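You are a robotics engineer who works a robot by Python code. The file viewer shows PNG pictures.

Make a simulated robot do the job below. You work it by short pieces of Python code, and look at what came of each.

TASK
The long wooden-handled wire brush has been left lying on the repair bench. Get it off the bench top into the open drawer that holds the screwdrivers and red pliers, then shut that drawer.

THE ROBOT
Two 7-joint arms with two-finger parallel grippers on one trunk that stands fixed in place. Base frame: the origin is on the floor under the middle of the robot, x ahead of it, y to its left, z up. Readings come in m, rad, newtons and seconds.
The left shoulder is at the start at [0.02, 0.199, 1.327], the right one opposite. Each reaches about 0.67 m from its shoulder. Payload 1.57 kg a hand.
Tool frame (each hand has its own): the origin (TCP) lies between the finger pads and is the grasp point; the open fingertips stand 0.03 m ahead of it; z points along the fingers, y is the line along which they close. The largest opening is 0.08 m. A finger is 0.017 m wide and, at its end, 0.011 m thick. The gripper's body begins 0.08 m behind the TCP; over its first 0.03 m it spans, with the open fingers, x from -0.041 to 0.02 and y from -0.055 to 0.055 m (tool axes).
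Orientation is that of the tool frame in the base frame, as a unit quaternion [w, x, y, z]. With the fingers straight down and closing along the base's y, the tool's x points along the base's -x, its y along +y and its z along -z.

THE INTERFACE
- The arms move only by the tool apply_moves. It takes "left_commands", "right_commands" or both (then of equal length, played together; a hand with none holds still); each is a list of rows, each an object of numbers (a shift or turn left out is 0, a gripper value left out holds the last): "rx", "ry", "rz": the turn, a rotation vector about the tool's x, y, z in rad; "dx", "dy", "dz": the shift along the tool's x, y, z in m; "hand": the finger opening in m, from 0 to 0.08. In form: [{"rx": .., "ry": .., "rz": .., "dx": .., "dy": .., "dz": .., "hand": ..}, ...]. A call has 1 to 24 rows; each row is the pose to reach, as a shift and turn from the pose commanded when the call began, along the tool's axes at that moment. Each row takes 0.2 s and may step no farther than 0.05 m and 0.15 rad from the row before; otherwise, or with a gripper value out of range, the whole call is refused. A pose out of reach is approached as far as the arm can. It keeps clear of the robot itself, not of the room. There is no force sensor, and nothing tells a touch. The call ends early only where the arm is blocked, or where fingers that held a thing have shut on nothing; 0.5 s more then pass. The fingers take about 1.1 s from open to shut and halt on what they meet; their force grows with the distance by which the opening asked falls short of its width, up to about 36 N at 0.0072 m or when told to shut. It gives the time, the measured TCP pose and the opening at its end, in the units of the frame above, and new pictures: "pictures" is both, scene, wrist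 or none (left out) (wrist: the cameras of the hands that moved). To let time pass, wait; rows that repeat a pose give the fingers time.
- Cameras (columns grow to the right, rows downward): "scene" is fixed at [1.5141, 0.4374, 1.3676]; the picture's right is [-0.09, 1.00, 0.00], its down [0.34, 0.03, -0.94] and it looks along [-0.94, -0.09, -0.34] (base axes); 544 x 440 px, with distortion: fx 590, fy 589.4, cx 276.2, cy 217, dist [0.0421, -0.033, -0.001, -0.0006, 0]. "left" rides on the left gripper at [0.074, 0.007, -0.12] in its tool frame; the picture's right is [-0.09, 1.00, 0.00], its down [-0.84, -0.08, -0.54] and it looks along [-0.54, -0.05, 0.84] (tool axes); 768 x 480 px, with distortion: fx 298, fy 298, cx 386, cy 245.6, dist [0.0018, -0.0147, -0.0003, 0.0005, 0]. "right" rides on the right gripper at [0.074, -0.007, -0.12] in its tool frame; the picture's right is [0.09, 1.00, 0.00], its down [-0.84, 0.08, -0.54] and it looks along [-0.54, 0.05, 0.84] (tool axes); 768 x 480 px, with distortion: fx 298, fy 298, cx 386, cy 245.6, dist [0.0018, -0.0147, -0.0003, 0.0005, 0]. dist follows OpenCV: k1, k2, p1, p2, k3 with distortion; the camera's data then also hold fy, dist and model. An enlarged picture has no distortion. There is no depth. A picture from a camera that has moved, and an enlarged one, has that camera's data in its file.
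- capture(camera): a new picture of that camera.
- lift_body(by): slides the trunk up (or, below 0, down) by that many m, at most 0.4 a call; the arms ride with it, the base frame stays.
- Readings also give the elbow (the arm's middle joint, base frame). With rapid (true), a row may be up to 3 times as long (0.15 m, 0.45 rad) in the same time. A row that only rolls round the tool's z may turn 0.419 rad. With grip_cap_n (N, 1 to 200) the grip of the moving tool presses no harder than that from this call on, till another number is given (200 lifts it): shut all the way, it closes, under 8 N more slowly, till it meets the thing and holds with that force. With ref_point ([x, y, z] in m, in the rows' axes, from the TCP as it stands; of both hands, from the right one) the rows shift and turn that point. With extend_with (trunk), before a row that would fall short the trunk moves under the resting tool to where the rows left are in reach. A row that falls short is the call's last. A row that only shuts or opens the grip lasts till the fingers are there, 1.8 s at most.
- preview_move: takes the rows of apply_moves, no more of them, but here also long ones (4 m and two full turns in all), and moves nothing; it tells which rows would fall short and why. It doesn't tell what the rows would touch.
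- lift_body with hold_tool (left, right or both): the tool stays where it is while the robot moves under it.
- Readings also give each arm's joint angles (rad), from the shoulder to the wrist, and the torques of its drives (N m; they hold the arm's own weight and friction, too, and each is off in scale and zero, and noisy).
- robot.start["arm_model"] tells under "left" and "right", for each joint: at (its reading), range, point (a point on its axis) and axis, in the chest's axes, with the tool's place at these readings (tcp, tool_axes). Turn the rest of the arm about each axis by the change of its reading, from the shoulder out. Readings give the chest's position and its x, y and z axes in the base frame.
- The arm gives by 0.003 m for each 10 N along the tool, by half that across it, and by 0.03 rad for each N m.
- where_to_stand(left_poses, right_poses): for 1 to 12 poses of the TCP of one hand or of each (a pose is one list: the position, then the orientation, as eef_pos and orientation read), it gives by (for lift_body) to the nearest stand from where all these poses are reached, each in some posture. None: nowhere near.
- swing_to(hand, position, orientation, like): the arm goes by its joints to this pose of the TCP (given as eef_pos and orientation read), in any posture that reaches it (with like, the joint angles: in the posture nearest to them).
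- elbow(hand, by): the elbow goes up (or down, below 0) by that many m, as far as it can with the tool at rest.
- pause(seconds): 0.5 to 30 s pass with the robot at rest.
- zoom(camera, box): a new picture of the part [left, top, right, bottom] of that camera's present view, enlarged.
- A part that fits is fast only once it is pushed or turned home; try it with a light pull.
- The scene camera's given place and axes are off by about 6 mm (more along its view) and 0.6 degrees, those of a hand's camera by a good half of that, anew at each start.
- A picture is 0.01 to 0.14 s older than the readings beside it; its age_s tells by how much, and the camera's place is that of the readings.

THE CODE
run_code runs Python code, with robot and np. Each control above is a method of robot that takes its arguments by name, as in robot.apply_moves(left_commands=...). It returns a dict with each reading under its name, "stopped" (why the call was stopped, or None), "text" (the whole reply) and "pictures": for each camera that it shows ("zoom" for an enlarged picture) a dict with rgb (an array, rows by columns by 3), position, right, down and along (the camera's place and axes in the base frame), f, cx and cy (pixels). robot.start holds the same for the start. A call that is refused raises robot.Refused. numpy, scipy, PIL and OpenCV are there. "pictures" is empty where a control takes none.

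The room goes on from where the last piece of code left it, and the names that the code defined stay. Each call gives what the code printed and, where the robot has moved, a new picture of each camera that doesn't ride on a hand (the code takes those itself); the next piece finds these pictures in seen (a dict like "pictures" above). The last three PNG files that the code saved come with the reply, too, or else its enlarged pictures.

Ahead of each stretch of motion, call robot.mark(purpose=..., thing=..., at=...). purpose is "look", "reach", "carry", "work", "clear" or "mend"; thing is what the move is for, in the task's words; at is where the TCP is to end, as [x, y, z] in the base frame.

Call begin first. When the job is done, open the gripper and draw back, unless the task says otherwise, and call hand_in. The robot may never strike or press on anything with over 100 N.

Request:
begin()

```text
The code runs in /workdir/runs/start0.
t: 0.0
left_eef_pos: [0.2821, 0.3793, 1.18]
left_orientation: [0.0, 0.0, 1.0, 0.0]
left_finger_gap: 0.0799
left_joint angles: [0.805, 1.323, -0.407, 1.819, 1.496, -2.011, 0.375]
left_joint torques: [3.85, 3.37, 3.77, 0.39, 0.03, -0.02, 0.04]
left_elbow: [0.0872, 0.4266, 1.2951]
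right_eef_pos: [0.3479, 0.0172, 1.1901]
right_orientation: [0.0, 0.001, 1.0, 0.0]
right_finger_gap: 0.0802
right_joint angles: [1.623, 0.017, -1.325, 1.279, -1.592, 1.822, -1.876]
right_joint torques: [9.35, -0.01, 4.05, -0.29, 0.03, 0.13, 0.12]
right_elbow: [0.2569, -0.1778, 1.3455]
trunk travel left (down, up): [-0.702, 0.538]
chest position: [-0.0004, -0.0004, 1.3264]
chest axes: [[1.0, 0.0, 0.0], [0.0, 1.0, 0.0], [0.0, 0.0, 1.0]]
at 0 s; pictures: scene
```

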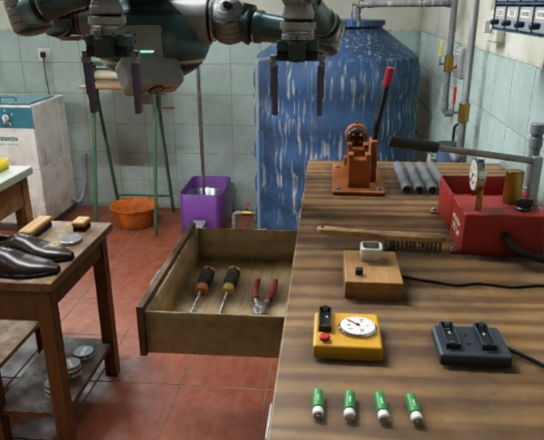

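```python
import json
from PIL import Image
print({k:v for k,v in robot.start.items() if k not in('pictures','text')})
def save(p,name):
    Image.fromarray(p['rgb']).save(name)
S=robot.start['pictures']['scene']
print({k:v for k,v in S.items() if k!='rgb'})
L0=robot.capture(camera='left')['pictures']['left']; save(L0,'l0.png')
R0=robot.capture(camera='right')['pictures']['right']; save(R0,'r0.png')
z=robot.zoom(camera='scene',box=[290,180,470,320])['pictures']['zoom']; save(z,'z0.png')
print({k:v for k,v in z.items() if k!='rgb'}, z['rgb'].shape)
print({k:v for k,v in L0.items() if k!='rgb'})
print({k:v for k,v in R0.items() if k!='rgb'})
```

```text
{'stopped': None, 't': 0.0, 'left_eef_pos': [0.2821, 0.3793, 1.18], 'left_orientation': [0.0, 0.0, 1.0, 0.0], 'left_finger_gap': 0.0799, 'left_joint angles': [0.805, 1.323, -0.407, 1.819, 1.496, -2.011, 0.375], 'left_joint torques': [3.85, 3.37, 3.77, 0.39, 0.03, -0.02, 0.04], 'left_elbow': [0.0872, 0.4266, 1.2951], 'right_eef_pos': [0.3479, 0.0172, 1.1901], 'right_orientation': [0.0, 0.001, 1.0, 0.0], 'right_finger_gap': 0.0802, 'right_joint angles': [1.623, 0.017, -1.325, 1.279, -1.592, 1.822, -1.876], 'right_joint torques': [9.35, -0.01, 4.05, -0.29, 0.03, 0.13, 0.12], 'right_elbow': [0.2569, -0.1778, 1.3455], 'trunk travel left (down, up)': [-0.702, 0.538], 'chest position': [-0.0004, -0.0004, 1.3264], 'chest axes': [[1.0, 0.0, 0.0], [0.0, 1.0, 0.0], [0.0, 0.0, 1.0]], 'arm_model': {'left': {'at': [0.80477, 1.32209, -0.40736, 1.81846, 1.49505, -2.0101, 0.37577], 'range': [[-1.15192, 2.96706], [-0.40143, 2.56563], [-2.56563, 2.56563], [0.03491, 2.51327], [-2.86234, 2.86234], [-2.00713, 2.00713], [-3.00197, 3.00197]], 'point': [[0.02, 0.1378, 0.0], [0.02, 0.1989, 0.0], [0.0327, 0.2685, -0.0122], [0.0864, 0.4282, -0.0305],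 [0.1562, 0.4287, -0.0022], [0.2826, 0.3789, 0.0616], [0.2826, 0.3789, 0.0066]], 'axis': [[0.0, -1.0, 0.0], [0.6933, 0.0, 0.7207], [-0.1774, -0.9692, 0.1706], [0.3667, -0.226, -0.9025], [-0.8419, 0.3322, -0.4253], [-0.3671, -0.9302, 0.0], [0.0, 0.0, 1.0]], 'slides': [False, False, False, False, False, False, False], 'tcp': [0.2826, 0.3789, -0.1484], 'tool_axes': [[-1.0, 0.0, 0.0], [0.0, 1.0, 0.0], [0.0, 0.0, -1.0]]}, 'right': {'at': [1.62246, 0.01815, -1.32505, 1.27933, -1.59209, 1.82177, -1.87658], 'range': [[-1.15192, 2.96706], [-0.40143, 2.56563], [-2.56563, 2.56563], [0.03491, 2.51327], [-2.86234, 2.86234], [-2.00713, 2.00713], [-3.00197, 3.00197]], 'point': [[0.02, -0.1378, 0.0], [0.02, -0.1989, 0.0], [0.0917, -0.2002, 0.0037], [0.259, -0.1779, 0.0188], [0.3046, -0.1204, 0.0358], [0.3484, 0.0183, 0.0731], [0.3484, 0.0183, 0.0181]], 'axis': [[0.0, -1.0, 0.0], [0.0517, 0.0, -0.9987], [0.9985, -0.0182, 0.0517], [-0.0545, -0.2433, 0.9684], [0.2918, 0.9236, 0.2485], [-0.9536, 0.3012, 0.0], [0.0, 0.0001, -1.0]], 'slides': [False, False, False, False, False, False, False], 'tcp': [0.3484, 0.0183, -0.1369], 'tool_axes': [[-1.0, 0.0002, 0.0], [0.0002, 1.0, 0.0001], [0.0, 0.0001, -1.0]]}}}
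{'position': array([1.5141, 0.4374, 1.3676]), 'right': array([-0.0949,  0.9955,  0.    ]), 'down': array([ 0.338 ,  0.0322, -0.9406]), 'along': array([-0.9363, -0.0893, -0.3395]), 'f': 590.0, 'cx': 276.2, 'cy': 217.0, 'fy': 589.4, 'dist': array([ 0.0421, -0.033 , -0.001 , -0.0006,  0.    ]), 'model': 'radial', 'age_s': 0.088}
{'position': array([1.5141, 0.4374, 1.3676]), 'right': array([-0.0949,  0.9955,  0.    ]), 'down': array([ 0.338 ,  0.0322, -0.9406]), 'along': array([-0.9363, -0.0893, -0.3395]), 'f': 1790.7, 'cx': -42.1, 'cy': 120.6, 'age_s': 0.088} (442, 544, 3)
{'position': array([0.2073, 0.3857, 1.2997]), 'right': array([ 9.200e-02,  9.957e-01, -1.000e-04]), 'down': array([ 0.8368, -0.0773,  0.5419]), 'along': array([ 0.5396, -0.0499, -0.8404]), 'f': 298.0, 'cx': 386.0, 'cy': 245.6, 'fy': 298.0, 'dist': array([ 0.0018, -0.0147, -0.0003,  0.0005,  0.    ]), 'model': 'radial', 'age_s': 0.025}
{'position': array([0.2738, 0.0116, 1.3097]), 'right': array([-9.100e-02,  9.959e-01,  2.000e-04]), 'down': array([0.8372, 0.0763, 0.5415]), 'along': array([ 0.5393,  0.0495, -0.8407]), 'f': 298.0, 'cx': 386.0, 'cy': 245.6, 'fy': 298.0, 'dist': array([ 0.0018, -0.0147, -0.0003,  0.0005,  0.    ]), 'model': 'radial', 'age_s': 0.041}
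at 0 s; pictures: l0.png, r0.png, z0.png
```

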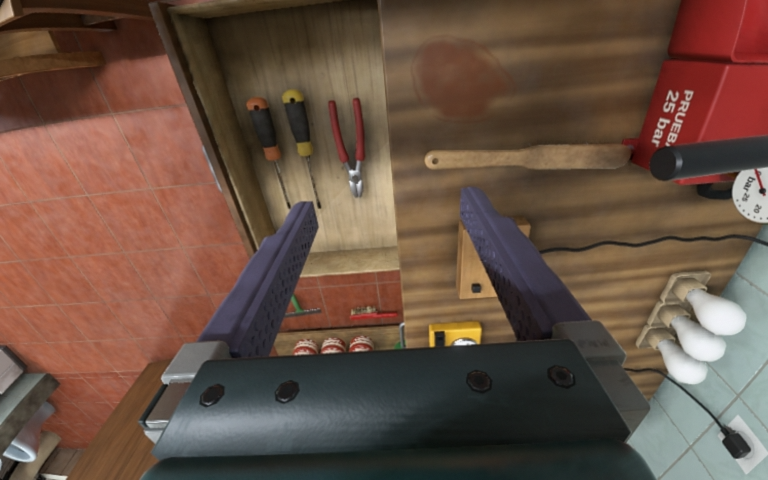

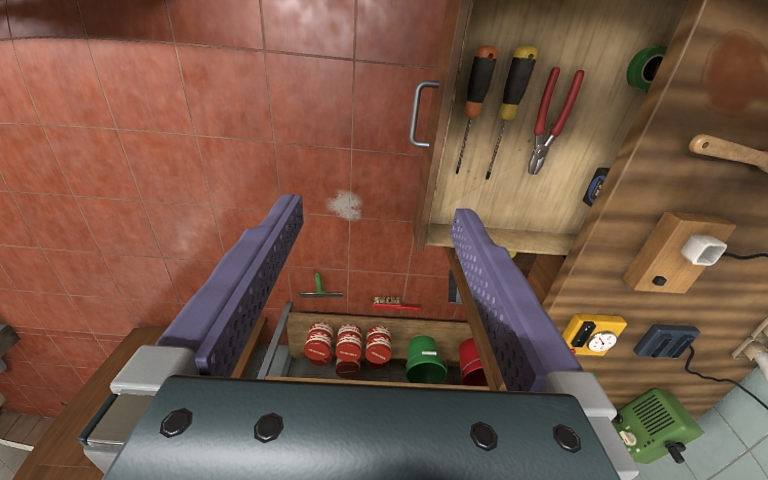

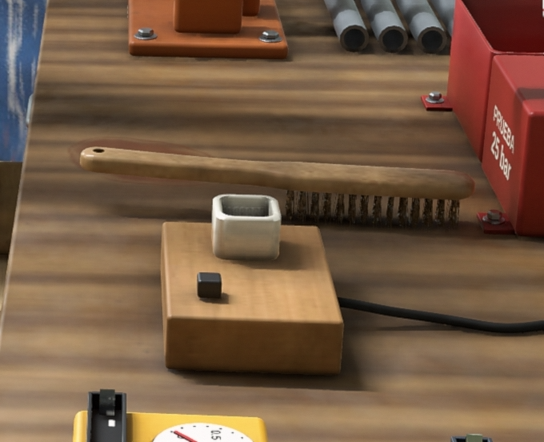

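```python
z1=robot.zoom(camera='scene',box=[120,200,320,370])['pictures']['zoom']; save(z1,'z1.png')
z2=robot.zoom(camera='left',box=[400,70,680,245])['pictures']['zoom']; save(z2,'z2.png')
z3=robot.zoom(camera='left',box=[130,0,450,300])['pictures']['zoom']; save(z3,'z3.png')
for z_ in (z1,z2,z3): print({k:v for k,v in z_.items() if k!='rgb'}, z_['rgb'].shape)
```

```text
{'position': array([1.5141, 0.4374, 1.3676]), 'right': array([-0.0949,  0.9955,  0.    ]), 'down': array([ 0.338 ,  0.0322, -0.9406]), 'along': array([-0.9363, -0.0893, -0.3395]), 'f': 1534.0, 'cx': 417.4, 'cy': 44.1, 'age_s': 0.088} (442, 544, 3)
{'position': array([0.2073, 0.3857, 1.2997]), 'right': array([ 9.200e-02,  9.957e-01, -1.000e-04]), 'down': array([ 0.8368, -0.0773,  0.5419]), 'along': array([ 0.5396, -0.0499, -0.8404]), 'f': 797.3, 'cx': -37.5, 'cy': 481.1, 'age_s': 0.025} (480, 768, 3)
{'position': array([0.2073, 0.3857, 1.2997]), 'right': array([ 9.200e-02,  9.957e-01, -1.000e-04]), 'down': array([ 0.8368, -0.0773,  0.5419]), 'along': array([ 0.5396, -0.0499, -0.8404]), 'f': 463.9, 'cx': 539.7, 'cy': 394.3, 'age_s': 0.025} (480, 768, 3)
at 0 s; pictures: z1.png, z2.png, z3.png
```

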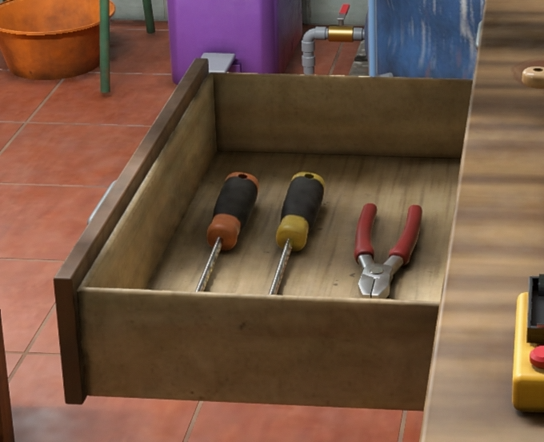

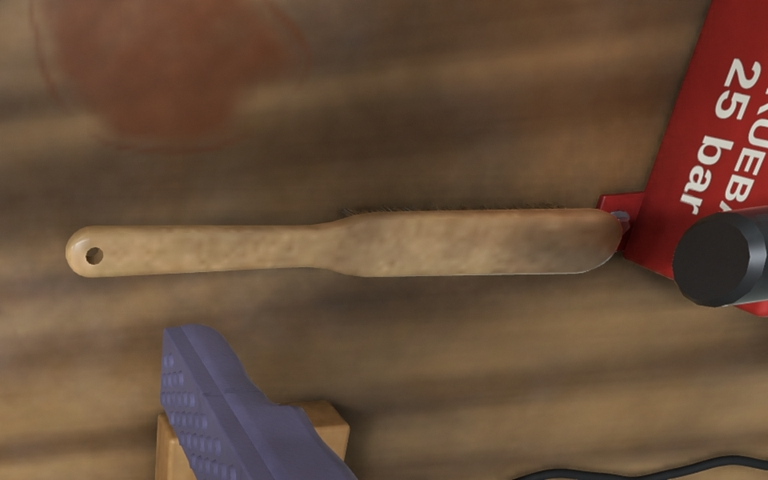

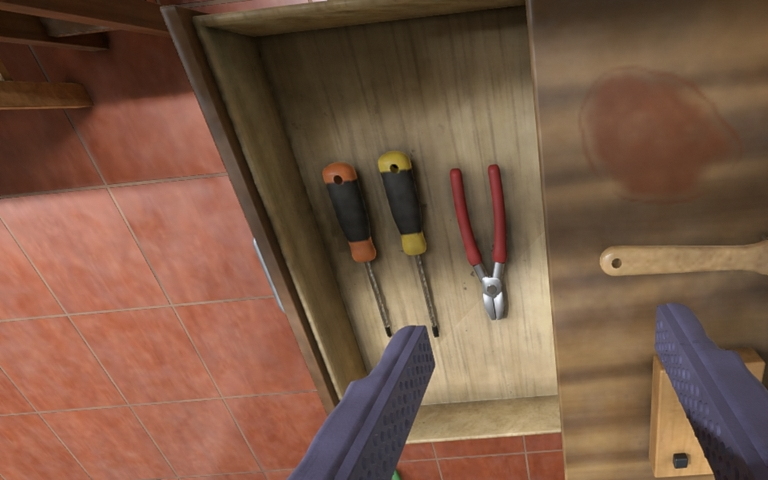

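```python
import cv2
z4=robot.zoom(camera='right',box=[390,0,768,280])['pictures']['zoom']; save(z4,'z4.png')
z5=robot.zoom(camera='scene',box=[370,100,544,280])['pictures']['zoom']; save(z5,'z5.png')
def ray(p,u,v):
    if 'dist' in p and p.get('dist') is not None:
        K=np.array([[p['f'],0,p['cx']],[0,p.get('fy',p['f']),p['cy']],[0,0,1.]])
        x,y=cv2.undistortPoints(np.array([[[u,v]]],float),K,np.array(p['dist'],float))[0,0]
    else:
        x=(u-p['cx'])/p['f'];y=(v-p['cy'])/p['f']
    d=np.array(p['along'])+x*np.array(p['right'])+y*np.array(p['down'])
    return np.array(p['position']),d/np.linalg.norm(d)
def tri(*obs):
    A=np.zeros((3,3));b=np.zeros(3);rs=[]
    for p,u,v in obs:
        o,d=ray(p,u,v);M=np.eye(3)-np.outer(d,d);A+=M;b+=M@o;rs.append((o,M))
    X=np.linalg.solve(A,b)
    return X.round(4),[round(float(np.linalg.norm(M@(X-o))),4) for o,M in rs]
def onz(p,u,v,z):
    o,d=ray(p,u,v);return (o+d*(z-o[2])/d[2]).round(4)
def onax(p,u,v,ax,val):
    o,d=ray(p,u,v);return (o+d*(val-o[ax])/d[ax]).round(4)
def proj(p,X):
    q=np.array(X)-p['position'];c=np.array([q@p['right'],q@p['down'],q@p['along']])
    if p.get('dist') is not None:
        K=np.array([[p['f'],0,p['cx']],[0,p.get('fy',p['f']),p['cy']],[0,0,1.]])
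        return cv2.projectPoints(c[None],np.zeros(3),np.zeros(3),K,np.array(p['dist'],float))[0][0,0]
    return np.array([p['cx']+p['f']*c[0]/c[2],p['cy']+p['f']*c[1]/c[2]])
print('hole',tri((z,98,151),(z2,94,256)),tri((z,98,151),(z2,94,256),(R0,706,145)))
print('tip',tri((z,475,182),(z2,624,235)))
print('plier pivot',tri((z1,375,276),(z3,492,288),(R0,540,153)))
print('orange hole',tri((z1,243,176),(z3,338,180),(R0,487,55)))
print('yellow hole',tri((z1,309,176),(z3,394,168),(R0,526,55)))
print('button',tri((z,209,276),(z3,680,461),(R0,661,281)))
print('front top corner -x',tri((z1,197,59),(z3,161,6)))
print('front top corner +x',tri((z1,55,278),(R0,415,248)))
```

```text
hole (array([0.3293, 0.4307, 0.9196]), [0.0071, 0.0071]) (array([0.33  , 0.4312, 0.921 ]), [0.0078, 0.0065, 0.002])
tip (array([0.3436, 0.6861, 0.9136]), [0.0048, 0.0048])
plier pivot (array([0.3992, 0.304 , 0.7593]), [0.008, 0.0065, 0.0024])
orange hole (array([0.2614, 0.1641, 0.7774]), [0.0064, 0.0069, 0.0007])
yellow hole (array([0.2556, 0.224 , 0.7772]), [0.0065, 0.0077, 0.0017])
button (array([0.5463, 0.4983, 0.9258]), [0.0052, 0.0055, 0.0019])
front top corner -x (array([0.1223, 0.092 , 0.8363]), [0.0068, 0.0068])
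front top corner +x (array([0.575 , 0.0917, 0.842 ]), [0.0022, 0.0022])
at 0 s; pictures: z4.png, z5.png
```

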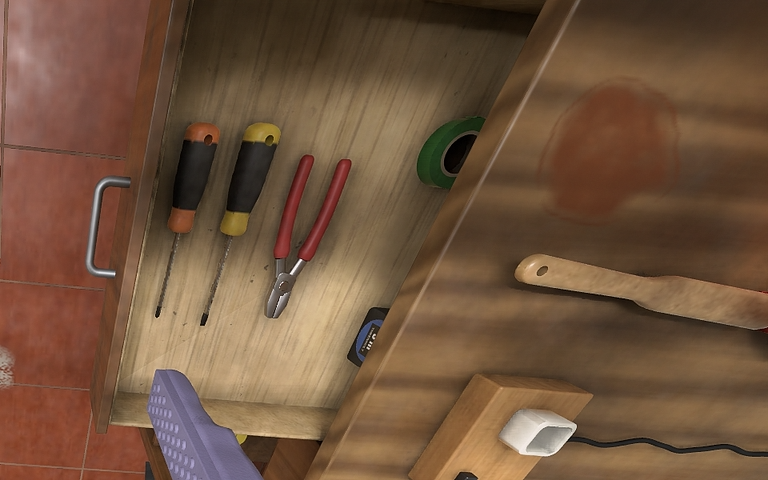

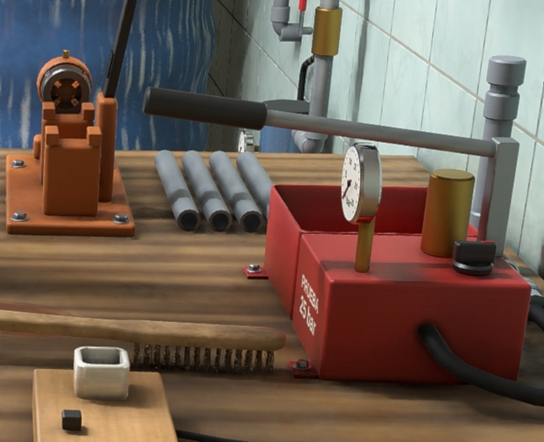

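```python
z6=robot.zoom(camera='scene',box=[240,20,360,130])['pictures']['zoom']; save(z6,'z6.png')
z7=robot.zoom(camera='scene',box=[60,20,180,130])['pictures']['zoom']; save(z7,'z7.png')
for s in(-1,1):
    print(proj(z6,[0.2821,0.3793+s*0.04,1.15]),proj(z6,[0.2821,0.3793+s*0.051,1.15]),proj(z7,[0.3479,0.0172+s*0.04,1.1601]),proj(z7,[0.3479,0.0172+s*0.051,1.1601]))
print('lever end',tri((z5,147,101),(z2,712,260)))
```

```text
[213.05777789 378.16127998] [191.9166381  377.80763932] [210.61374796 367.2776515 ] [189.53745657 366.92264198]
[367.82814976 380.75021781] [389.24989906 381.1085524 ] [364.93708159 369.87707715] [386.30079791 370.23692806]
lever end (array([0.2854, 0.5616, 1.101 ]), [0.0045, 0.0045])
at 0 s; pictures: z6.png, z7.png
```

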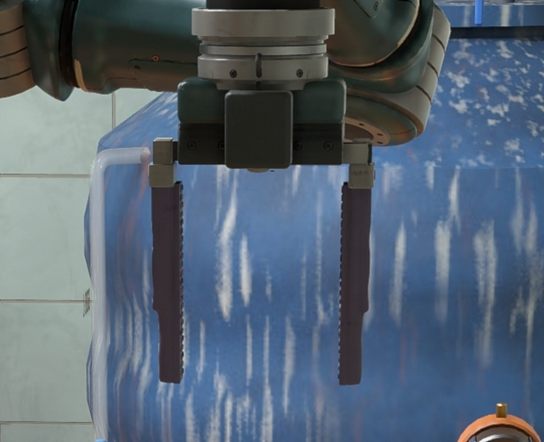

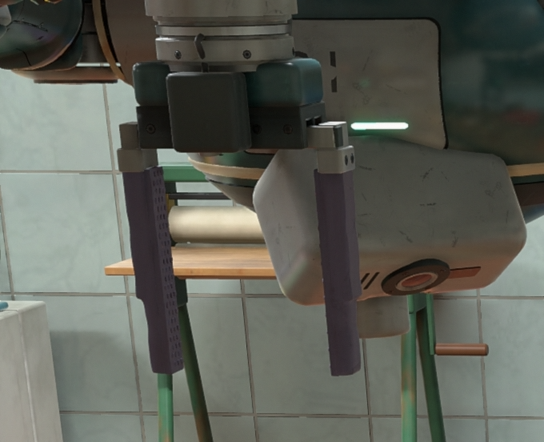

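```python
from scipy.spatial.transform import Rotation as Ro
from scipy.optimize import least_squares
for p in (S,z,z1,z5,z6,z7): p['cam']='scene'
for p in (L0,z2,z3): p['cam']='left'
for p in (R0,z4): p['cam']='right'
CORR={'scene':np.zeros(6),'left':np.zeros(6),'right':np.zeros(6)}
def C(p,corr=None):
    c=(corr or CORR)[p['cam']]
    M=np.array([p['right'],p['down'],p['along']]).T
    M2=M@Ro.from_rotvec(c[:3]).as_matrix()
    q=dict(p);q['position']=np.array(p['position'])+M@c[3:];q['right'],q['down'],q['along']=M2.T
    return q
known=[([0.2821+.0085,0.3793-0.0455,1.15],z6,171,382),([0.2821+.0085,0.3793+0.0455,1.15],z6,349,384.5),
       ([0.3479+.0085,0.0172-0.0455,1.1601],z7,160,374),([0.3479+.0085,0.0172+0.0455,1.1601],z7,341,376)]
pts={'hole':[(z,98,151),(z2,94,256),(z4,542,271)],
'pivot':[(z1,375,276),(z3,492,288),(z4,285,286)],
'ohole':[(z1,243,176),(z3,338,180),(z4,205,139)],
'yhole':[(z1,309,176),(z3,394,168),(z4,267,139)],
'button':[(z,209,276),(z3,680,461),(R0,661,282)],
'blk1':[(z,161,223),(z4,478,374)],
'blk2':[(z,319,227),(z4,593,394),(z2,349,425)],
'blk3':[(z,166,317),(z3,655,477),(R0,633,290)],
'blk4':[(z,342,321),(R0,685,293)],
}
def bundle():
    names=list(pts)
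    X0=[tri(*[(C(p),u,v) for p,u,v in pts[n]])[0] for n in names]
    def res(x):
        corr={'scene':x[:6],'left':x[6:12],'right':x[12:18]}
        r=list(x[:3]/0.008)+list(x[3:6]/np.array([.005,.005,.01]))+list(x[6:9]/.005)+list(x[9:12]/.003)+list(x[12:15]/.005)+list(x[15:18]/.003)
        def e(X,p,u,v):
            s=0.0008 if p['cam']=='scene' else 0.002
            return list((proj(C(p,corr),X)-[u,v])/p['f']/s)
        for X,p,u,v in known: r+=e(X,p,u,v)
        for i,n in enumerate(names):
            for p,u,v in pts[n]: r+=e(x[18+3*i:21+3*i],p,u,v)
        return np.array(r)
    s=least_squares(res,np.r_[np.zeros(18),np.ravel(X0)],loss='soft_l1')
    CORR.update({'scene':s.x[:6],'left':s.x[6:12],'right':s.x[12:18]})
    print({k:v.round(4) for k,v in CORR.items()});print(s.fun[18:].round(1))
    for i,n in enumerate(names): print(n,s.x[18+3*i:21+3*i].round(4))
bundle()
def T(*obs): return tri(*[(C(p),u,v) for p,u,v in obs])
print('tip',T((z,475,182),(z2,624,235)))
print('handle end',T((z,80,158),(z2,66,252),(z4,515,270)))
print('lever end',T((z5,147,101),(z2,712,260)))
print('front top corner -x',T((z1,197,59),(z3,161,6)))
print('front top corner +x',T((z1,55,278),(z4,96,458)))
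print('front top inner corner +x',T((z1,75,279),(z4,108,459)))
print('side top inner -x',T((z1,209,73),(z3,192,16)))
print('floor corner -x',T((z1,217,151),(z3,258,37)))
print('screw tips',T((z3,389,335),(z4,158,317)),T((z3,436,336),(z4,204,325)))
print('plier tip',T((z3,496,320),(z4,272,318)))
print('plier handles',T((z1,369,205),(z3,456,170),(z4,307,157)),T((z1,415,207),(z3,493,166),(z4,347,161)))
print('block bottom',T((z,167,369),(R0,624,278)))
```

```text
{'scene': array([-0.0002,  0.0062,  0.0048,  0.0064, -0.001 ,  0.0014]), 'left': array([-0.0006, -0.0008,  0.0012,  0.0005,  0.0014, -0.0033]), 'right': array([ 0.0018,  0.0012,  0.0023,  0.0057, -0.0012,  0.0006])}
[  0.4  -0.1   0.   -0.1   1.   -0.1  -0.8   0.1   0.8  -1.1   0.1   0.2
  -0.7  -0.4   1.1  -0.5   0.3   0.5  -3.9  -0.6  -1.    0.4  -0.2  -0.2
   1.    0.2  -0.3   0.2  -0.1  -0.2   0.3   0.2  -0.4   0.1   0.6   0.5
  -0.   -0.5 -17.5   4.2   3.6   0.3  -0.3   0.2   0.1   0.3   0.1  -0.2
   0.8  -0.2  -1.   -0.3  -0.1   0.3   0.2  -0.3  -0.3  -0.1]
hole [0.3298 0.4385 0.9208]
pivot [0.3978 0.3105 0.761 ]
ohole [0.2605 0.1722 0.7817]
yhole [0.255  0.2327 0.7818]
button [0.5481 0.5051 0.9261]
blk1 [0.4323 0.4642 0.9049]
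blk2 [0.4401 0.5804 0.9135]
blk3 [0.5792 0.4808 0.914 ]
blk4 [0.5773 0.5799 0.9147]
tip (array([0.3463, 0.6962, 0.9115]), [0.0007, 0.0007])
handle end (array([0.3305, 0.4251, 0.9132]), [0.001, 0.0018, 0.0021])
lever end (array([0.2883, 0.5728, 1.0988]), [0.0004, 0.0004])
front top corner -x (array([0.1226, 0.1025, 0.8426]), [0.0003, 0.0003])
front top corner +x (array([0.6014, 0.1088, 0.8594]), [0.0036, 0.0036])
front top inner corner +x (array([0.6018, 0.1235, 0.8595]), [0.0031, 0.0031])
side top inner -x (array([0.1285, 0.1156, 0.8302]), [0.0002, 0.0002])
floor corner -x (array([0.1358, 0.1226, 0.7496]), [0.0016, 0.0016])
screw tips (array([0.4478, 0.1697, 0.7623]), [0.0014, 0.0014]) (array([0.4534, 0.2297, 0.7634]), [0.0006, 0.0006])
plier tip (array([0.4362, 0.31  , 0.7675]), [0.0, 0.0])
plier handles (array([0.2655, 0.2897, 0.7595]), [0.0012, 0.0016, 0.0007]) (array([0.2655, 0.3312, 0.7603]), [0.0008, 0.0004, 0.0008])
block bottom (array([0.5774, 0.4836, 0.8812]), [0.002, 0.002])
at 0 s; pictures: none, as the robot has not moved
```

```python
del pts['blk1']; pts['pivot']=[(z1,375,276),(z3,492,288)]
bundle()
def Z(cam,box,name=None):
    p=robot.zoom(camera=cam,box=box)['pictures']['zoom'];p['cam']=cam
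    if name: save(p,name)
    return p
z8=Z('scene',[308,195,458,285],'z8.png')
z9=Z('right',[380,60,560,270],'z9.png')
z10=Z('scene',[220,260,380,440],'z10.png')
```

```text
{'scene': array([-0.0002,  0.0066,  0.005 ,  0.0059, -0.001 ,  0.001 ]), 'left': array([-0.0002, -0.001 ,  0.0008,  0.0004,  0.0012, -0.0027]), 'right': array([ 0.0016,  0.0016,  0.0026,  0.0062, -0.002 ,  0.0018])}
[ 0.4 -0.  -0.  -0.1  1.1 -0.  -0.8  0.1  0.6 -0.9  0.2  0.2 -0.6 -0.4
  0.3  0.  -0.3  0.1 -0.9  0.3 -0.1 -0.1  0.7  0.1 -0.3  0.1  0.  -0.
  0.2  0.  -0.6  0.2  0.7  0.4  0.1 -0.4 -0.6  0.4  0.2  0.3  0.2 -0.2
  0.7 -0.1 -0.9 -0.3 -0.1  0.3  0.1 -0.1 -0.2 -0.1]
hole [0.3297 0.4384 0.9205]
pivot [0.3973 0.3096 0.7599]
ohole [0.2605 0.1723 0.7818]
yhole [0.255  0.2327 0.7818]
button [0.5477 0.505  0.9257]
blk2 [0.4399 0.5802 0.9131]
blk3 [0.5787 0.4807 0.9136]
blk4 [0.5769 0.5799 0.9142]
at 0 s; pictures: z8.png, z9.png, z10.png
```

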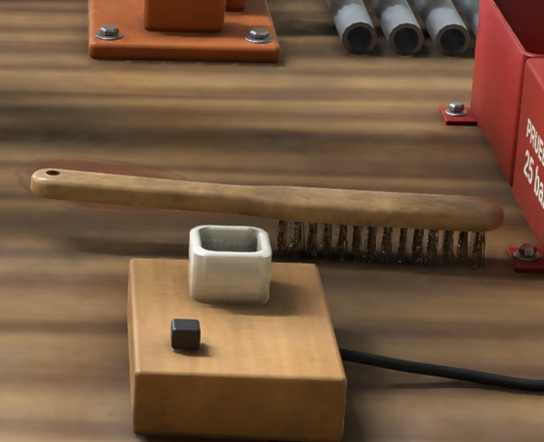

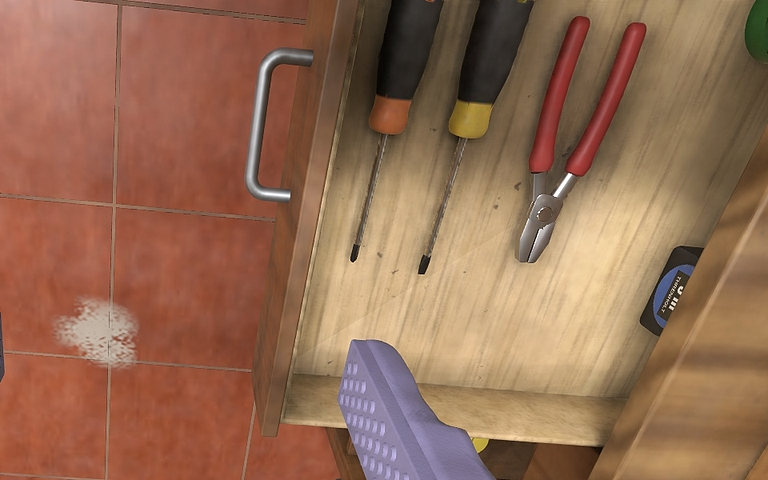

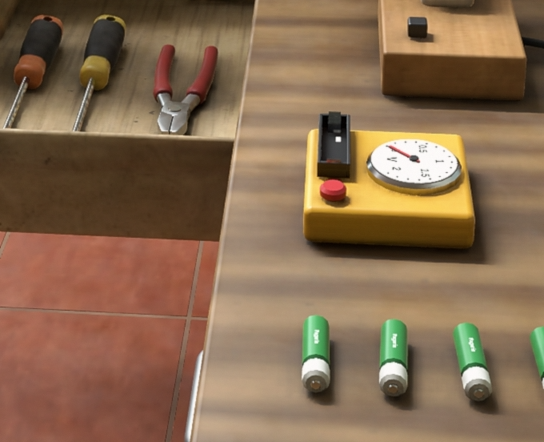

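```python
def OZ(p,u,v,zz): return onz(C(p),u,v,zz)
def OA(p,u,v,ax,val): return onax(C(p),u,v,ax,val)
print('tip',T((z8,503,215),(z2,624,235)))
print('handle end',T((z8,30,181),(z2,66,252),(z4,515,270)))
print('block bottom',OA(z10,383,96,0,0.578),OA(z10,524,100,0,0.578))
for zz in (0.88,0.875):
  print('bench edge',zz,[OZ(*o,zz) for o in [(z3,526,0),(z3,564,479),(z10,255,0),(z10,193,440),(S,307,162),(z4,578,0),(z4,330,470)]])
print('bristles bottom',OZ(z8,280,258,0.878),OZ(z8,485,266,0.878))
print('brush outline top', [OZ(z2,u,v,0.917) for u,v in [(100,226),(100,277),(300,225),(300,267),(360,213),(360,277),(580,209),(580,273)]])
print('brush side', [OA(z8,u,v,0,x) for u,v,x in [(100,172,.32),(100,202,.343),(225,184,.327),(225,212,.345),(300,188,.323),(300,222,.354),(450,195,.327),(450,230,.358),(450,264,.355)]])
print('side +x top',[OZ(*o,0.83) for o in [(z1,79,289),(z1,438,302),(z9,281,423),(z9,600,447),(z3,408,443),(z3,560,432)]])
print('side -x top',[OZ(*o,0.83) for o in [(z1,209,73),(z1,470,79),(z3,192,16),(z3,330,4)]])
print('floor +x',[OZ(*o,0.755) for o in [(z9,293,374),(z9,627,398),(z3,422,405),(z3,556,395)]])
print('floor -x',[OZ(*o,0.755) for o in [(z1,217,151),(z1,460,158),(z3,258,37),(z3,524,6),(z4,425,0),(z4,535,14)]])
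print('tape roll',[OZ(*o,0.77) for o in [(z4,418,165),(z4,455,120),(z4,445,188),(z4,460,153)]])
print('tape measure',[OZ(*o,0.77) for o in [(z9,641,322),(z9,675,247),(z9,702,248),(z9,658,337)]])
print('front',[OZ(*o,0.842) for o in [(z1,197,59),(z1,207,59),(z1,55,278),(z1,75,279),(z9,262,436),(z9,277,437),(z3,161,6),(z3,176,6)]])
print('front bottom',OA(z1,66,403,0,0.58),OA(z9,252,372,0,0.58))
print('handle',T((z3,254,240),(z9,268,62)),T((z3,282,311),(z9,252,187)),T((z1,112,185),(z9,268,62)),T((z1,91,222),(z9,252,187)))
print('plier',[OZ(*o,0.76) for o in [(z9,646,28),(z9,620,110),(z9,586,172),(z3,499,170),(z3,507,240)]])
```

```text
tip (array([0.3466, 0.6963, 0.9092]), [0.0014, 0.0014])
handle end (array([0.3303, 0.4248, 0.9133]), [0.0011, 0.0019, 0.0023])
block bottom [0.578  0.4819 0.8794] [0.578  0.5811 0.8805]
bench edge 0.88 [array([0.1502, 0.3816, 0.88  ]), array([0.6044, 0.3788, 0.88  ]), array([0.4192, 0.3808, 0.88  ]), array([0.9428, 0.3823, 0.88  ]), array([-0.3716,  0.3788,  0.88  ]), array([0.1584, 0.382 , 0.88  ]), array([0.5798, 0.3864, 0.88  ])]
bench edge 0.875 [array([0.1496, 0.3816, 0.875 ]), array([0.6091, 0.3787, 0.875 ]), array([0.408 , 0.3801, 0.875 ]), array([0.937 , 0.3816, 0.875 ]), array([-0.3909,  0.3781,  0.875 ]), array([0.157 , 0.3863, 0.875 ]), array([0.5834, 0.3907, 0.875 ])]
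bristles bottom [0.3481 0.5709 0.878 ] [0.3504 0.6873 0.878 ]
brush outline top [array([0.3164, 0.4416, 0.917 ]), array([0.3414, 0.4416, 0.917 ]), array([0.3248, 0.5365, 0.917 ]), array([0.3455, 0.5393, 0.917 ]), array([0.3218, 0.564 , 0.917 ]), array([0.3533, 0.5695, 0.917 ]), array([0.3295, 0.667 , 0.917 ]), array([0.3613, 0.6769, 0.917 ])]
brush side [array([0.32  , 0.4659, 0.9175]), array([0.343 , 0.466 , 0.9076]), array([0.327 , 0.5387, 0.9149]), array([0.345 , 0.5381, 0.9044]), array([0.323 , 0.5826, 0.9122]), array([0.354 , 0.5803, 0.9032]), array([0.327 , 0.6683, 0.9121]), array([0.358 , 0.6642, 0.9027]), array([0.355 , 0.6666, 0.8805])]
side +x top [array([0.5624, 0.1153, 0.83  ]), array([0.5598, 0.3732, 0.83  ]), array([0.5696, 0.1206, 0.83  ]), array([0.5698, 0.3969, 0.83  ]), array([0.5695, 0.1799, 0.83  ]), array([0.5699, 0.378 , 0.83  ])]
side -x top [array([0.1277, 0.1153, 0.83  ]), array([0.1234, 0.3717, 0.83  ]), array([0.1285, 0.1158, 0.83  ]), array([0.1316, 0.2274, 0.83  ])]
floor +x [array([0.5622, 0.1392, 0.755 ]), array([0.5598, 0.4587, 0.755 ]), array([0.561 , 0.1842, 0.755 ]), array([0.5618, 0.3757, 0.755 ])]
floor -x [array([0.1465, 0.1237, 0.755 ]), array([0.1438, 0.3638, 0.755 ]), array([0.1366, 0.1269, 0.755 ]), array([0.1375, 0.378 , 0.755 ]), array([0.1375, 0.3497, 0.755 ]), array([0.1375, 0.456 , 0.755 ])]
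tape roll [array([0.2627, 0.4016, 0.77  ]), array([0.2225, 0.4177, 0.77  ]), array([0.2804, 0.4415, 0.77  ]), array([0.2487, 0.4389, 0.77  ])]
tape measure [array([0.4777, 0.4257, 0.77  ]), array([0.412 , 0.4238, 0.77  ]), array([0.4109, 0.4459, 0.77  ]), array([0.4901, 0.4468, 0.77  ])]
front [array([0.1215, 0.1026, 0.842 ]), array([0.1207, 0.1124, 0.842 ]), array([0.5694, 0.1008, 0.842 ]), array([0.5696, 0.1155, 0.842 ]), array([0.5761, 0.1045, 0.842 ]), array([0.576 , 0.1169, 0.842 ]), array([0.1226, 0.1019, 0.842 ]), array([0.1236, 0.1134, 0.842 ])]
front bottom [0.58   0.1042 0.7459] [0.58   0.1059 0.7236]
handle (array([0.3076, 0.0728, 0.8014]), [0.0006, 0.0006]) (array([0.387 , 0.0728, 0.8047]), [0.0008, 0.0008]) (array([0.31  , 0.0702, 0.7932]), [0.0038, 0.0038]) (array([0.3902, 0.0726, 0.7963]), [0.0014, 0.0014])
plier [array([0.2667, 0.3373, 0.76  ]), array([0.319 , 0.3418, 0.76  ]), array([0.3638, 0.3344, 0.76  ]), array([0.2693, 0.3367, 0.76  ]), array([0.3423, 0.3356, 0.76  ])]
at 0 s; pictures: none, as the robot has not moved
```

```python
print('edge bottom',OA(z4,545,0,1,0.382),OA(z4,305,480,1,0.386))
print('press base',OZ(z8,90,58,0.88),OZ(z8,279,62,0.88),'lever top',OA(S,390,68,0,-0.1),OA(S,390,68,0,-0.2))
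print('other handle',OZ(z10,200,353,0.80),OZ(z10,189,436,0.80),OZ(L0,402,326,0.80))
print('torso bottom',OA(z7,400,335,0,0.0),OA(z7,400,310,0,0.1),OA(z7,525,245,0,0.1),OA(z7,285,295,0,0.1))
def Rt(lean,yaw=0):
    t=np.radians(lean)
    M=np.array([[0,-np.cos(t),-np.sin(t)],[-1,0,0],[0,np.sin(t),-np.cos(t)]]).T
    return Ro.from_euler('z',yaw,degrees=True)*Ro.from_matrix(M)
def Q(R):
    q=R.as_quat();return [float(q[3]),float(q[0]),float(q[1]),float(q[2])]
def RQ(q): return Ro.from_quat([q[1],q[2],q[3],q[0]])
keys={'grasp':([0.334,0.525,0.917],Rt(20,-4)),'above':([0.188,0.22,0.95],Rt(7)),'place':([0.188,0.245,0.792],Rt(20)),
'push0':([0.335,0.03,0.815],Rt(20)),'push1':([0.335,0.35,0.815],Rt(20))}
for k,(p,R) in keys.items():
    print(k,robot.where_to_stand(left_poses=[list(p)+Q(R)])['text'])
print(robot.where_to_stand(left_poses=[list(p)+Q(R) for p,R in keys.values()])['text'])
AM=robot.start['arm_model']
def fk(side,q,chest):
    m=AM[side];R=np.eye(3);t=np.zeros(3);P=[];A=[]
    for i in range(7):
        p=np.array(m['point'][i]);a=np.array(m['axis'][i]);a=a/np.linalg.norm(a)
        P.append(R@p+t+chest);A.append(R@a)
        Ri=Ro.from_rotvec(a*(q[i]-m['at'][i])).as_matrix()
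        t=t+R@(p-Ri@p);R=R@Ri
    return R@np.array(m['tcp'])+t+chest,R@np.array(m['tool_axes']).T,np.array(P),np.array(A)
def ik(side,p,R,chest,q0):
    rg=np.array(AM[side]['range'])
    q0=np.clip(q0,rg[:,0]+1e-3,rg[:,1]-1e-3)
    def f(q):
        a,b,_,_=fk(side,q,chest)
        return np.r_[(a-p)*100,(Ro.from_matrix(b)*R.inv()).as_rotvec()*30,(q-q0)*0.1]
    s=least_squares(f,q0,bounds=(rg[:,0],rg[:,1]));return s.x,np.linalg.norm(s.fun[:6])
for dz in (-0.08,-0.12,-0.16):
    ch=np.array([0,0,1.3264+dz]);q=np.array(robot.start['left_joint angles'])
    for k,(p,R) in keys.items():
        q,e=ik('left',np.array(p),R,ch,q);P=fk('left',q,ch)[2]
        print(dz,k,q.round(2),round(e,3),'elbow',P[3].round(3),'wrist',P[5].round(3))
```

```text
edge bottom [0.1528 0.382  0.851 ] [0.6198 0.386  0.8508]
press base [-0.0186  0.462   0.88  ] [-0.0199  0.6013  0.88  ] lever top [-0.1     0.6013  1.2075] [-0.2     0.6111  1.1976]
other handle [0.7725 0.3688 0.8   ] [0.8464 0.3697 0.8   ] [0.7648 0.3727 0.8   ]
torso bottom [ 0.     -0.0124  1.1232] [0.1    0.0188 1.1543] [0.1    0.0975 1.1934] [ 0.1    -0.0513  1.1626]
grasp by: -0.2
above by: 0.0
place by: -0.1
push0 by: None
push1 by: -0.2
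by: None
-0.08 grasp [ 0.61  1.02 -0.55  1.08  0.77 -1.41  1.39] 0.001 elbow [0.117 0.395 1.146] wrist [0.329 0.453 1.114]
-0.08 above [ 0.28  0.93 -0.66  2.51  0.91 -2.01  2.7 ] 0.264 elbow [0.083 0.38  1.102] wrist [0.191 0.194 1.157]
-0.08 place [ 0.17  0.75 -1.05  1.91  0.34 -1.65  2.6 ] 0.001 elbow [0.066 0.345 1.061] wrist [0.188 0.173 0.989]
-0.08 push0 [ 0.81 -0.37 -1.07  0.44  0.34 -1.48  2.42] 0.011 elbow [0.185 0.092 1.108] wrist [ 0.335 -0.042  1.012]
-0.08 push1 [ 0.55  0.71 -0.87  1.28  0.58 -1.44  2.03] 0.001 elbow [0.135 0.339 1.089] wrist [0.335 0.278 1.012]
-0.12 grasp [ 0.64  1.08 -0.52  1.19  0.8  -1.53  1.39] 0.001 elbow [0.112 0.404 1.121] wrist [0.329 0.453 1.114]
-0.12 above [ 0.67  1.03 -0.88  2.51  1.21 -1.96  2.85] 1.492 elbow [0.121 0.393 1.107] wrist [0.206 0.194 1.155]
-0.12 place [ 0.44  0.88 -1.3   2.1   0.53 -1.7   2.79] 0.001 elbow [0.099 0.367 1.053] wrist [0.188 0.173 0.989]
-0.12 push0 [ 0.88 -0.19 -1.27  0.84  0.6  -1.7   2.57] 0.003 elbow [0.202 0.128 1.066] wrist [ 0.335 -0.042  1.012]
-0.12 push1 [ 0.73  0.87 -1.13  1.46  0.78 -1.48  2.17] 0.001 elbow [0.144 0.366 1.085] wrist [0.335 0.278 1.012]
-0.16 grasp [ 0.71  1.13 -0.5   1.25  0.83 -1.64  1.38] 0.001 elbow [0.112 0.41  1.095] wrist [0.329 0.453 1.114]
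-0.16 above [ 0.99  1.06 -0.98  2.51  1.47 -1.96  2.93] 2.01 elbow [0.141 0.397 1.104] wrist [0.213 0.194 1.157]
-0.16 place [ 0.66  0.95 -1.45  2.25  0.68 -1.76  2.9 ] 0.001 elbow [0.12  0.378 1.041] wrist [0.188 0.173 0.989]
-0.16 push0 [ 1.   -0.12 -1.37  1.04  0.8  -1.81  2.68] 0.002 elbow [0.22  0.146 1.044] wrist [ 0.335 -0.042  1.012]
-0.16 push1 [ 0.91  0.96 -1.28  1.59  0.91 -1.53  2.23] 0.001 elbow [0.149 0.381 1.076] wrist [0.335 0.278 1.012]
at 0 s; pictures: scene
```

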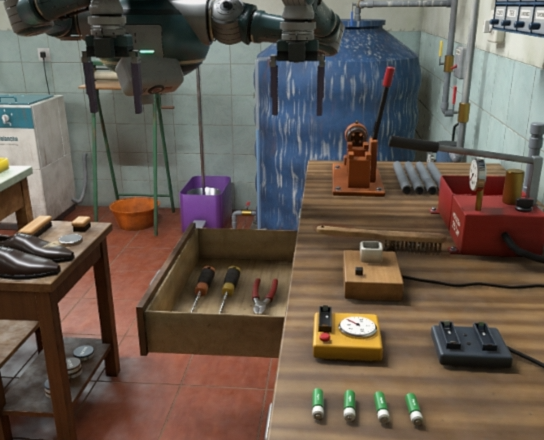

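```python
def ortho(p,zz,x0,x1,y0,y1,s=0.0005,grid=0.02):
    p=C(p);xs=np.arange(x0,x1,s);ys=np.arange(y0,y1,s)
    Y,X=np.meshgrid(ys,xs);Pq=np.stack([X,Y,np.full_like(X,zz)],-1)-p['position']
    c=np.stack([Pq@p['right'],Pq@p['down'],Pq@p['along']],-1);a=c[...,0]/c[...,2];b=c[...,1]/c[...,2]
    if p.get('dist') is not None:
        k1,k2,p1,p2,_=p['dist'];r=a*a+b*b;g=1+k1*r+k2*r*r
        a,b=a*g+2*p1*a*b+p2*(r+2*a*a),b*g+p1*(r+2*b*b)+2*p2*a*b
    im=cv2.remap(p['rgb'],(p['cx']+p['f']*a).astype('f4'),(p['cy']+p.get('fy',p['f'])*b).astype('f4'),cv2.INTER_CUBIC)
    ov=im.copy()
    for x in np.arange(np.ceil(x0/grid)*grid,x1,grid):
        r=int(round((x-x0)/s));cv2.line(ov,(0,r),(im.shape[1],r),(0,255,255),1);cv2.putText(im,'%.2f'%x,(0,r),0,0.35,(255,255,255))
    for y in np.arange(np.ceil(y0/grid)*grid,y1,grid):
        r=int(round((y-y0)/s));cv2.line(ov,(r,0),(r,im.shape[0]),(0,255,255),1);cv2.putText(im,'%d'%round(y*100),(r,10),0,0.35,(255,255,255))
    return cv2.addWeighted(im,0.8,ov,0.2,0)
a=ortho(z3,0.765,0.2,0.58,0.12,0.40);b=ortho(z4,0.765,0.2,0.58,0.12,0.40)
Image.fromarray(np.hstack([a,b])).save('o.png')
```

```text
at 0 s; pictures: o.png
```

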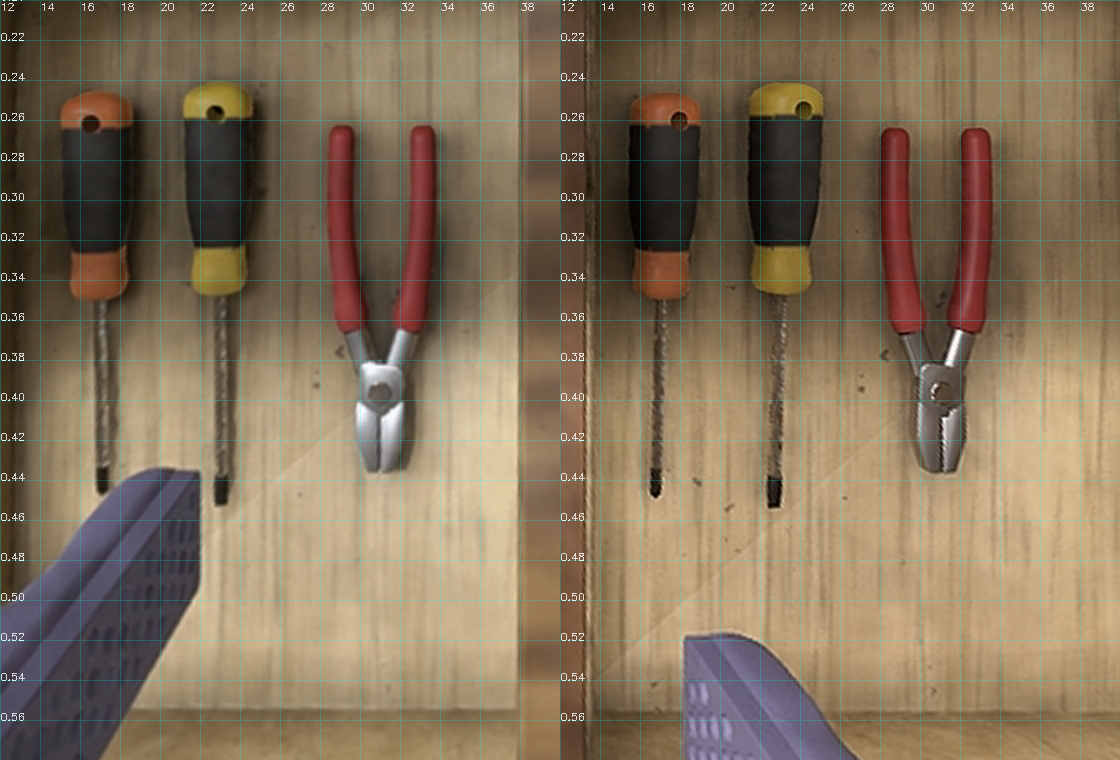

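```python
Rx=lambda d:Ro.from_euler('x',d,degrees=True)
Rpush=Rx(25)*Rt(30,-90)
print(Rpush.as_matrix().T.round(3))
keys={'pre':([0.334,0.535,1.0],Rt(30,-4)),'grasp':([0.338,0.585,0.917],Rt(30,-4)),'mid':([0.37,0.42,0.99],Rt(30,-45)),'above':([0.435,0.27,0.93],Rt(30,-90)),'place':([0.435,0.27,0.792],Rt(30,-90)),
'over':([0.35,0.10,0.90],Rx(15)*Rt(30,-90)),'push0':([0.34,0.03,0.815],Rpush),'pushm':([0.34,0.2,0.815],Rpush),'push1':([0.34,0.35,0.815],Rpush)}
for dz in (-0.04,-0.07,-0.10):
    ch=np.array([0,0,1.3264+dz]);q=np.array(robot.start['left_joint angles'])
    for k,(p,R) in keys.items():
        q,e=ik('left',np.array(p),R,ch,q);P=fk('left',q,ch)[2]
        print(dz,k,q.round(2),round(e,3),'elbow',P[3].round(3),'wrist',P[5].round(3))
for k,(p,R) in keys.items():
    print(k,robot.where_to_stand(left_poses=[list(p)+Q(R)])['text'])
print(robot.where_to_stand(left_poses=[list(p)+Q(R) for p,R in keys.values()])['text'])
def rows_from(p0,R0_,poses):
    out=[]
    for p,R,h in poses:
        d=R0_.inv().apply(np.array(p)-p0);r=(R0_.inv()*R).as_rotvec()
        row=dict(dx=float(d[0]),dy=float(d[1]),dz=float(d[2]),rx=float(r[0]),ry=float(r[1]),rz=float(r[2]))
        if h is not None: row['hand']=float(h)
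        out.append(row)
    return out
cp=np.array(robot.start['left_eef_pos']);cR=RQ(robot.start['left_orientation'])
print(robot.preview_move(left_commands=rows_from(cp,cR,[(np.array(p)+[0,0,0.08],R,None) for p,R in keys.values()]))['text'])
z11=Z('scene',[0,0,360,180],'z11.png')
```

```text
[[-0.866  0.211 -0.453]
 [-0.     0.906  0.423]
 [ 0.5    0.366 -0.785]]
-0.04 pre [ 0.58  1.08 -0.53  1.3   0.63 -1.52  1.51] 0.001 elbow [0.106 0.404 1.195] wrist [0.327 0.43  1.182]
-0.04 grasp [ 0.79  0.81 -0.62  0.48  0.53 -1.03  1.22] 0.005 elbow [0.16  0.362 1.177] wrist [0.331 0.48  1.099]
-0.04 mid [ 0.5   1.19 -0.71  1.77  0.7  -1.3   1.31] 0.001 elbow [0.087 0.415 1.204] wrist [0.296 0.346 1.172]
-0.04 above [ 0.63  0.86 -0.94  1.57  0.69 -1.    0.68] 0.001 elbow [0.135 0.366 1.157] wrist [0.33  0.27  1.112]
-0.04 place [ 0.59  0.48 -1.03  0.77  0.7  -0.48  0.44] 0.002 elbow [0.155 0.29  1.11 ] wrist [0.33  0.27  0.974]
-0.04 over [ 0.49  0.31 -1.16  1.71 -0.01 -1.62  1.04] 0.001 elbow [0.14  0.249 1.084] wrist [0.245 0.053 1.076]
-0.04 push0 [ 0.51 -0.24 -1.33  0.74 -0.19 -1.33  1.21] 0.003 elbow [0.136 0.118 1.092] wrist [ 0.235 -0.047  0.98 ]
-0.04 pushm [ 0.42  0.46 -1.28  1.43 -0.11 -1.31  1.13] 0.001 elbow [0.12  0.282 1.084] wrist [0.235 0.123 0.98 ]
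-0.04 push1 [ 0.4   0.86 -1.23  1.43  0.   -0.93  1.1 ] 0.0 elbow [0.096 0.363 1.128] wrist [0.235 0.273 0.98 ]
-0.07 pre [ 0.62  1.12 -0.51  1.36  0.66 -1.6   1.49] 0.001 elbow [0.105 0.409 1.176] wrist [0.327 0.43  1.182]
-0.07 grasp [ 0.72  0.92 -0.59  0.74  0.57 -1.19  1.27] 0.002 elbow [0.14  0.38  1.153] wrist [0.331 0.48  1.099]
-0.07 mid [ 0.52  1.22 -0.64  1.82  0.76 -1.39  1.28] 0.001 elbow [0.086 0.418 1.183] wrist [0.296 0.346 1.172]
-0.07 above [ 0.65  0.89 -0.87  1.66  0.72 -1.1   0.66] 0.001 elbow [0.134 0.372 1.134] wrist [0.33  0.27  1.112]
-0.07 place [ 0.55  0.59 -0.97  1.04  0.61 -0.64  0.53] 0.001 elbow [0.143 0.315 1.085] wrist [0.33  0.27  0.974]
-0.07 over [ 0.53  0.32 -1.14  1.82  0.03 -1.73  1.01] 0.001 elbow [0.147 0.252 1.059] wrist [0.245 0.053 1.076]
-0.07 push0 [ 0.52 -0.14 -1.33  1.01 -0.16 -1.51  1.15] 0.002 elbow [0.142 0.139 1.058] wrist [ 0.235 -0.047  0.98 ]
-0.07 pushm [ 0.44  0.52 -1.26  1.6  -0.07 -1.43  1.09] 0.001 elbow [0.121 0.296 1.061] wrist [0.235 0.123 0.98 ]
-0.07 push1 [ 0.4   0.94 -1.2   1.6   0.06 -1.02  1.06] 0.0 elbow [0.092 0.378 1.113] wrist [0.235 0.273 0.98 ]
-0.1 pre [ 0.68  1.15 -0.5   1.39  0.68 -1.69  1.46] 0.001 elbow [0.107 0.412 1.157] wrist [0.327 0.43  1.182]
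-0.1 grasp [ 0.71  0.99 -0.57  0.89  0.6  -1.3   1.29] 0.001 elbow [0.13  0.392 1.133] wrist [0.331 0.48  1.099]
-0.1 mid [ 0.57  1.25 -0.6   1.86  0.81 -1.48  1.25] 0.001 elbow [0.087 0.421 1.162] wrist [0.296 0.346 1.172]
-0.1 above [ 0.68  0.91 -0.82  1.73  0.77 -1.2   0.65] 0.001 elbow [0.135 0.377 1.112] wrist [0.33  0.27  1.112]
-0.1 place [ 0.54  0.67 -0.92  1.23  0.6  -0.77  0.57] 0.001 elbow [0.136 0.332 1.063] wrist [0.33  0.27  0.974]
-0.1 over [ 0.58  0.33 -1.12  1.92  0.09 -1.84  1.  ] 0.001 elbow [0.158 0.254 1.037] wrist [0.245 0.053 1.076]
-0.1 push0 [ 0.56 -0.09 -1.34  1.2  -0.11 -1.65  1.13] 0.001 elbow [0.151 0.153 1.03 ] wrist [ 0.235 -0.047  0.98 ]
-0.1 pushm [ 0.48  0.57 -1.26  1.75 -0.02 -1.54  1.07] 0.001 elbow [0.127 0.308 1.04 ] wrist [0.235 0.123 0.98 ]
-0.1 push1 [ 0.44  1.03 -1.2   1.75  0.12 -1.1   1.04] 0.0 elbow [0.09  0.391 1.1  ] wrist [0.235 0.273 0.98 ]
pre by: -0.1
grasp by: -0.2
mid by: 0.0
above by: -0.1
place by: -0.2
over by: 0.0
push0 by: -0.2
pushm by: -0.1
push1 by: -0.1
by: -0.2
every row is in reach
at 0 s; pictures: scene, z11.png
```

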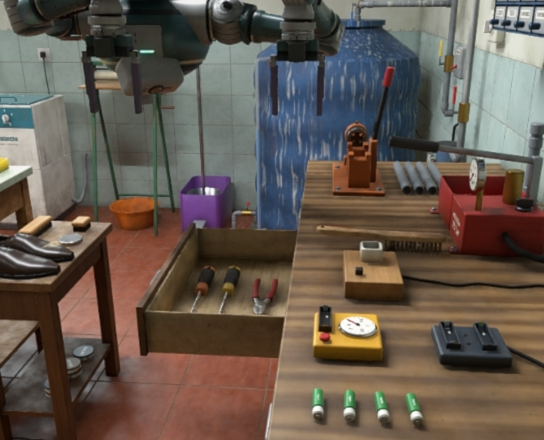

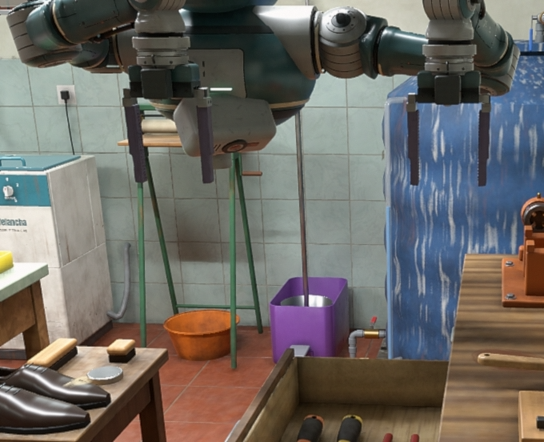

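```python
from scipy.spatial.transform import Slerp
def show(r):
    print({k:r[k] for k in ('stopped','t','left_eef_pos','left_orientation','left_finger_gap','left_joint angles','left_joint torques','left_elbow','chest position','right_eef_pos') if k in r})
    print('err pos',(np.array(r['left_eef_pos'])-cp).round(4),'rot',(RQ(r['left_orientation'])*cR.inv()).as_rotvec().round(4))
def go(poses,**kw):
    global cp,cR,last
    last=robot.apply_moves(left_commands=rows_from(cp,cR,poses),**kw)
    cp=np.array(poses[-1][0],float);cR=poses[-1][1]
    show(last)
    if last['stopped']: print(last['text'])
    for k,p in last['pictures'].items(): p['cam']=k
    return last
def bez(P,s):
    P=[np.array(p,float) for p in P]
    while len(P)>1: P=[a*(1-s)+b*s for a,b in zip(P,P[1:])]
    return P[0]
ease=lambda t:0.5-0.5*np.cos(np.pi*np.clip(t,0,1))
def slerp(A,B,s): return A*Ro.from_rotvec((A.inv()*B).as_rotvec()*s)
def steps(poses):
    P=[(cp,cR,0)]+poses
    return max(np.linalg.norm(b[0]-a[0]) for a,b in zip(P,P[1:])).round(3),max((a[1].inv()*b[1]).magnitude() for a,b in zip(P,P[1:]))
Rg=Rt(30,-4.1);G=np.array([0.3385,0.578,0.917]);pre=G-0.075*Rg.apply([0,0,1])
robot.mark(purpose='reach',thing='wire brush',at=G.tolist())
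r=robot.lift_body(by=-0.09)
cp=np.array(r['left_eef_pos']);cR=RQ(r['left_orientation']);show(r)
n=18
poses=[(bez([cp,pre-0.05*Rg.apply([0,0,1])+[0,-0.03,0],pre],ease(i/n)),slerp(cR,Rg,ease(i/n)),0.08-0.022*min(1,i/5)) for i in range(1,n+1)]
print(steps(poses))
lev=np.array([0.288,0.573,1.099])
print('axis-lever',[round(min(np.linalg.norm(p-d*R.apply([0,0,1])-lev) for d in np.linspace(0,0.22,23)),3) for p,R,_ in poses])
pv=robot.preview_move(left_commands=rows_from(cp,cR,poses+[(G,Rg,None)]))['text'];print(pv)
if 'every row is in reach' in pv:
    r=go(poses,pictures='wrist');L1=r['pictures']['left'];save(L1,'l1.png')
    s1=Z('scene',[280,100,480,280],'s1.png')
```

```text
{'stopped': None, 't': 1.7, 'left_eef_pos': [0.2834, 0.3781, 1.0895], 'left_orientation': [0.0, 0.0, 1.0, 0.0], 'left_finger_gap': 0.0799, 'left_joint angles': [0.812, 1.321, -0.412, 1.817, 1.496, -2.011, 0.377], 'left_joint torques': [3.43, 3.58, 3.58, 0.58, -0.03, 0.07, 0.01], 'left_elbow': [0.0864, 0.4298, 1.209], 'chest position': [0.0007, -0.0006, 1.2362], 'right_eef_pos': [0.3488, 0.0182, 1.1008]}
err pos [0. 0. 0.] rot [0. 0. 0.]
(np.float64(0.018), 0.1364072075619041)
axis-lever [np.float64(0.193), np.float64(0.189), np.float64(0.181), np.float64(0.172), np.float64(0.161), np.float64(0.149), np.float64(0.137), np.float64(0.127), np.float64(0.118), np.float64(0.111), np.float64(0.105), np.float64(0.102), np.float64(0.099), np.float64(0.098), np.float64(0.098), np.float64(0.097), np.float64(0.097), np.float64(0.097)]
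every row is in reach
{'stopped': None, 't': 5.7, 'left_eef_pos': [0.334, 0.5414, 0.9811], 'left_orientation': [0.188, -0.658, 0.707, 0.176], 'left_finger_gap': 0.0582, 'left_joint angles': [0.679, 1.15, -0.599, 1.318, 0.705, -1.564, 1.485], 'left_joint torques': [4.79, 3.98, 3.63, 1.22, -0.37, -0.07, 0.01], 'left_elbow': [0.1079, 0.41, 1.1634], 'chest position': [0.0007, -0.0006, 1.236], 'right_eef_pos': [0.3489, 0.0181, 1.1004]}
err pos [-0.0018  0.0008 -0.0009] rot [-0.0023  0.0016  0.0002]
at 6 s; pictures: scene, l1.png, s1.png
```

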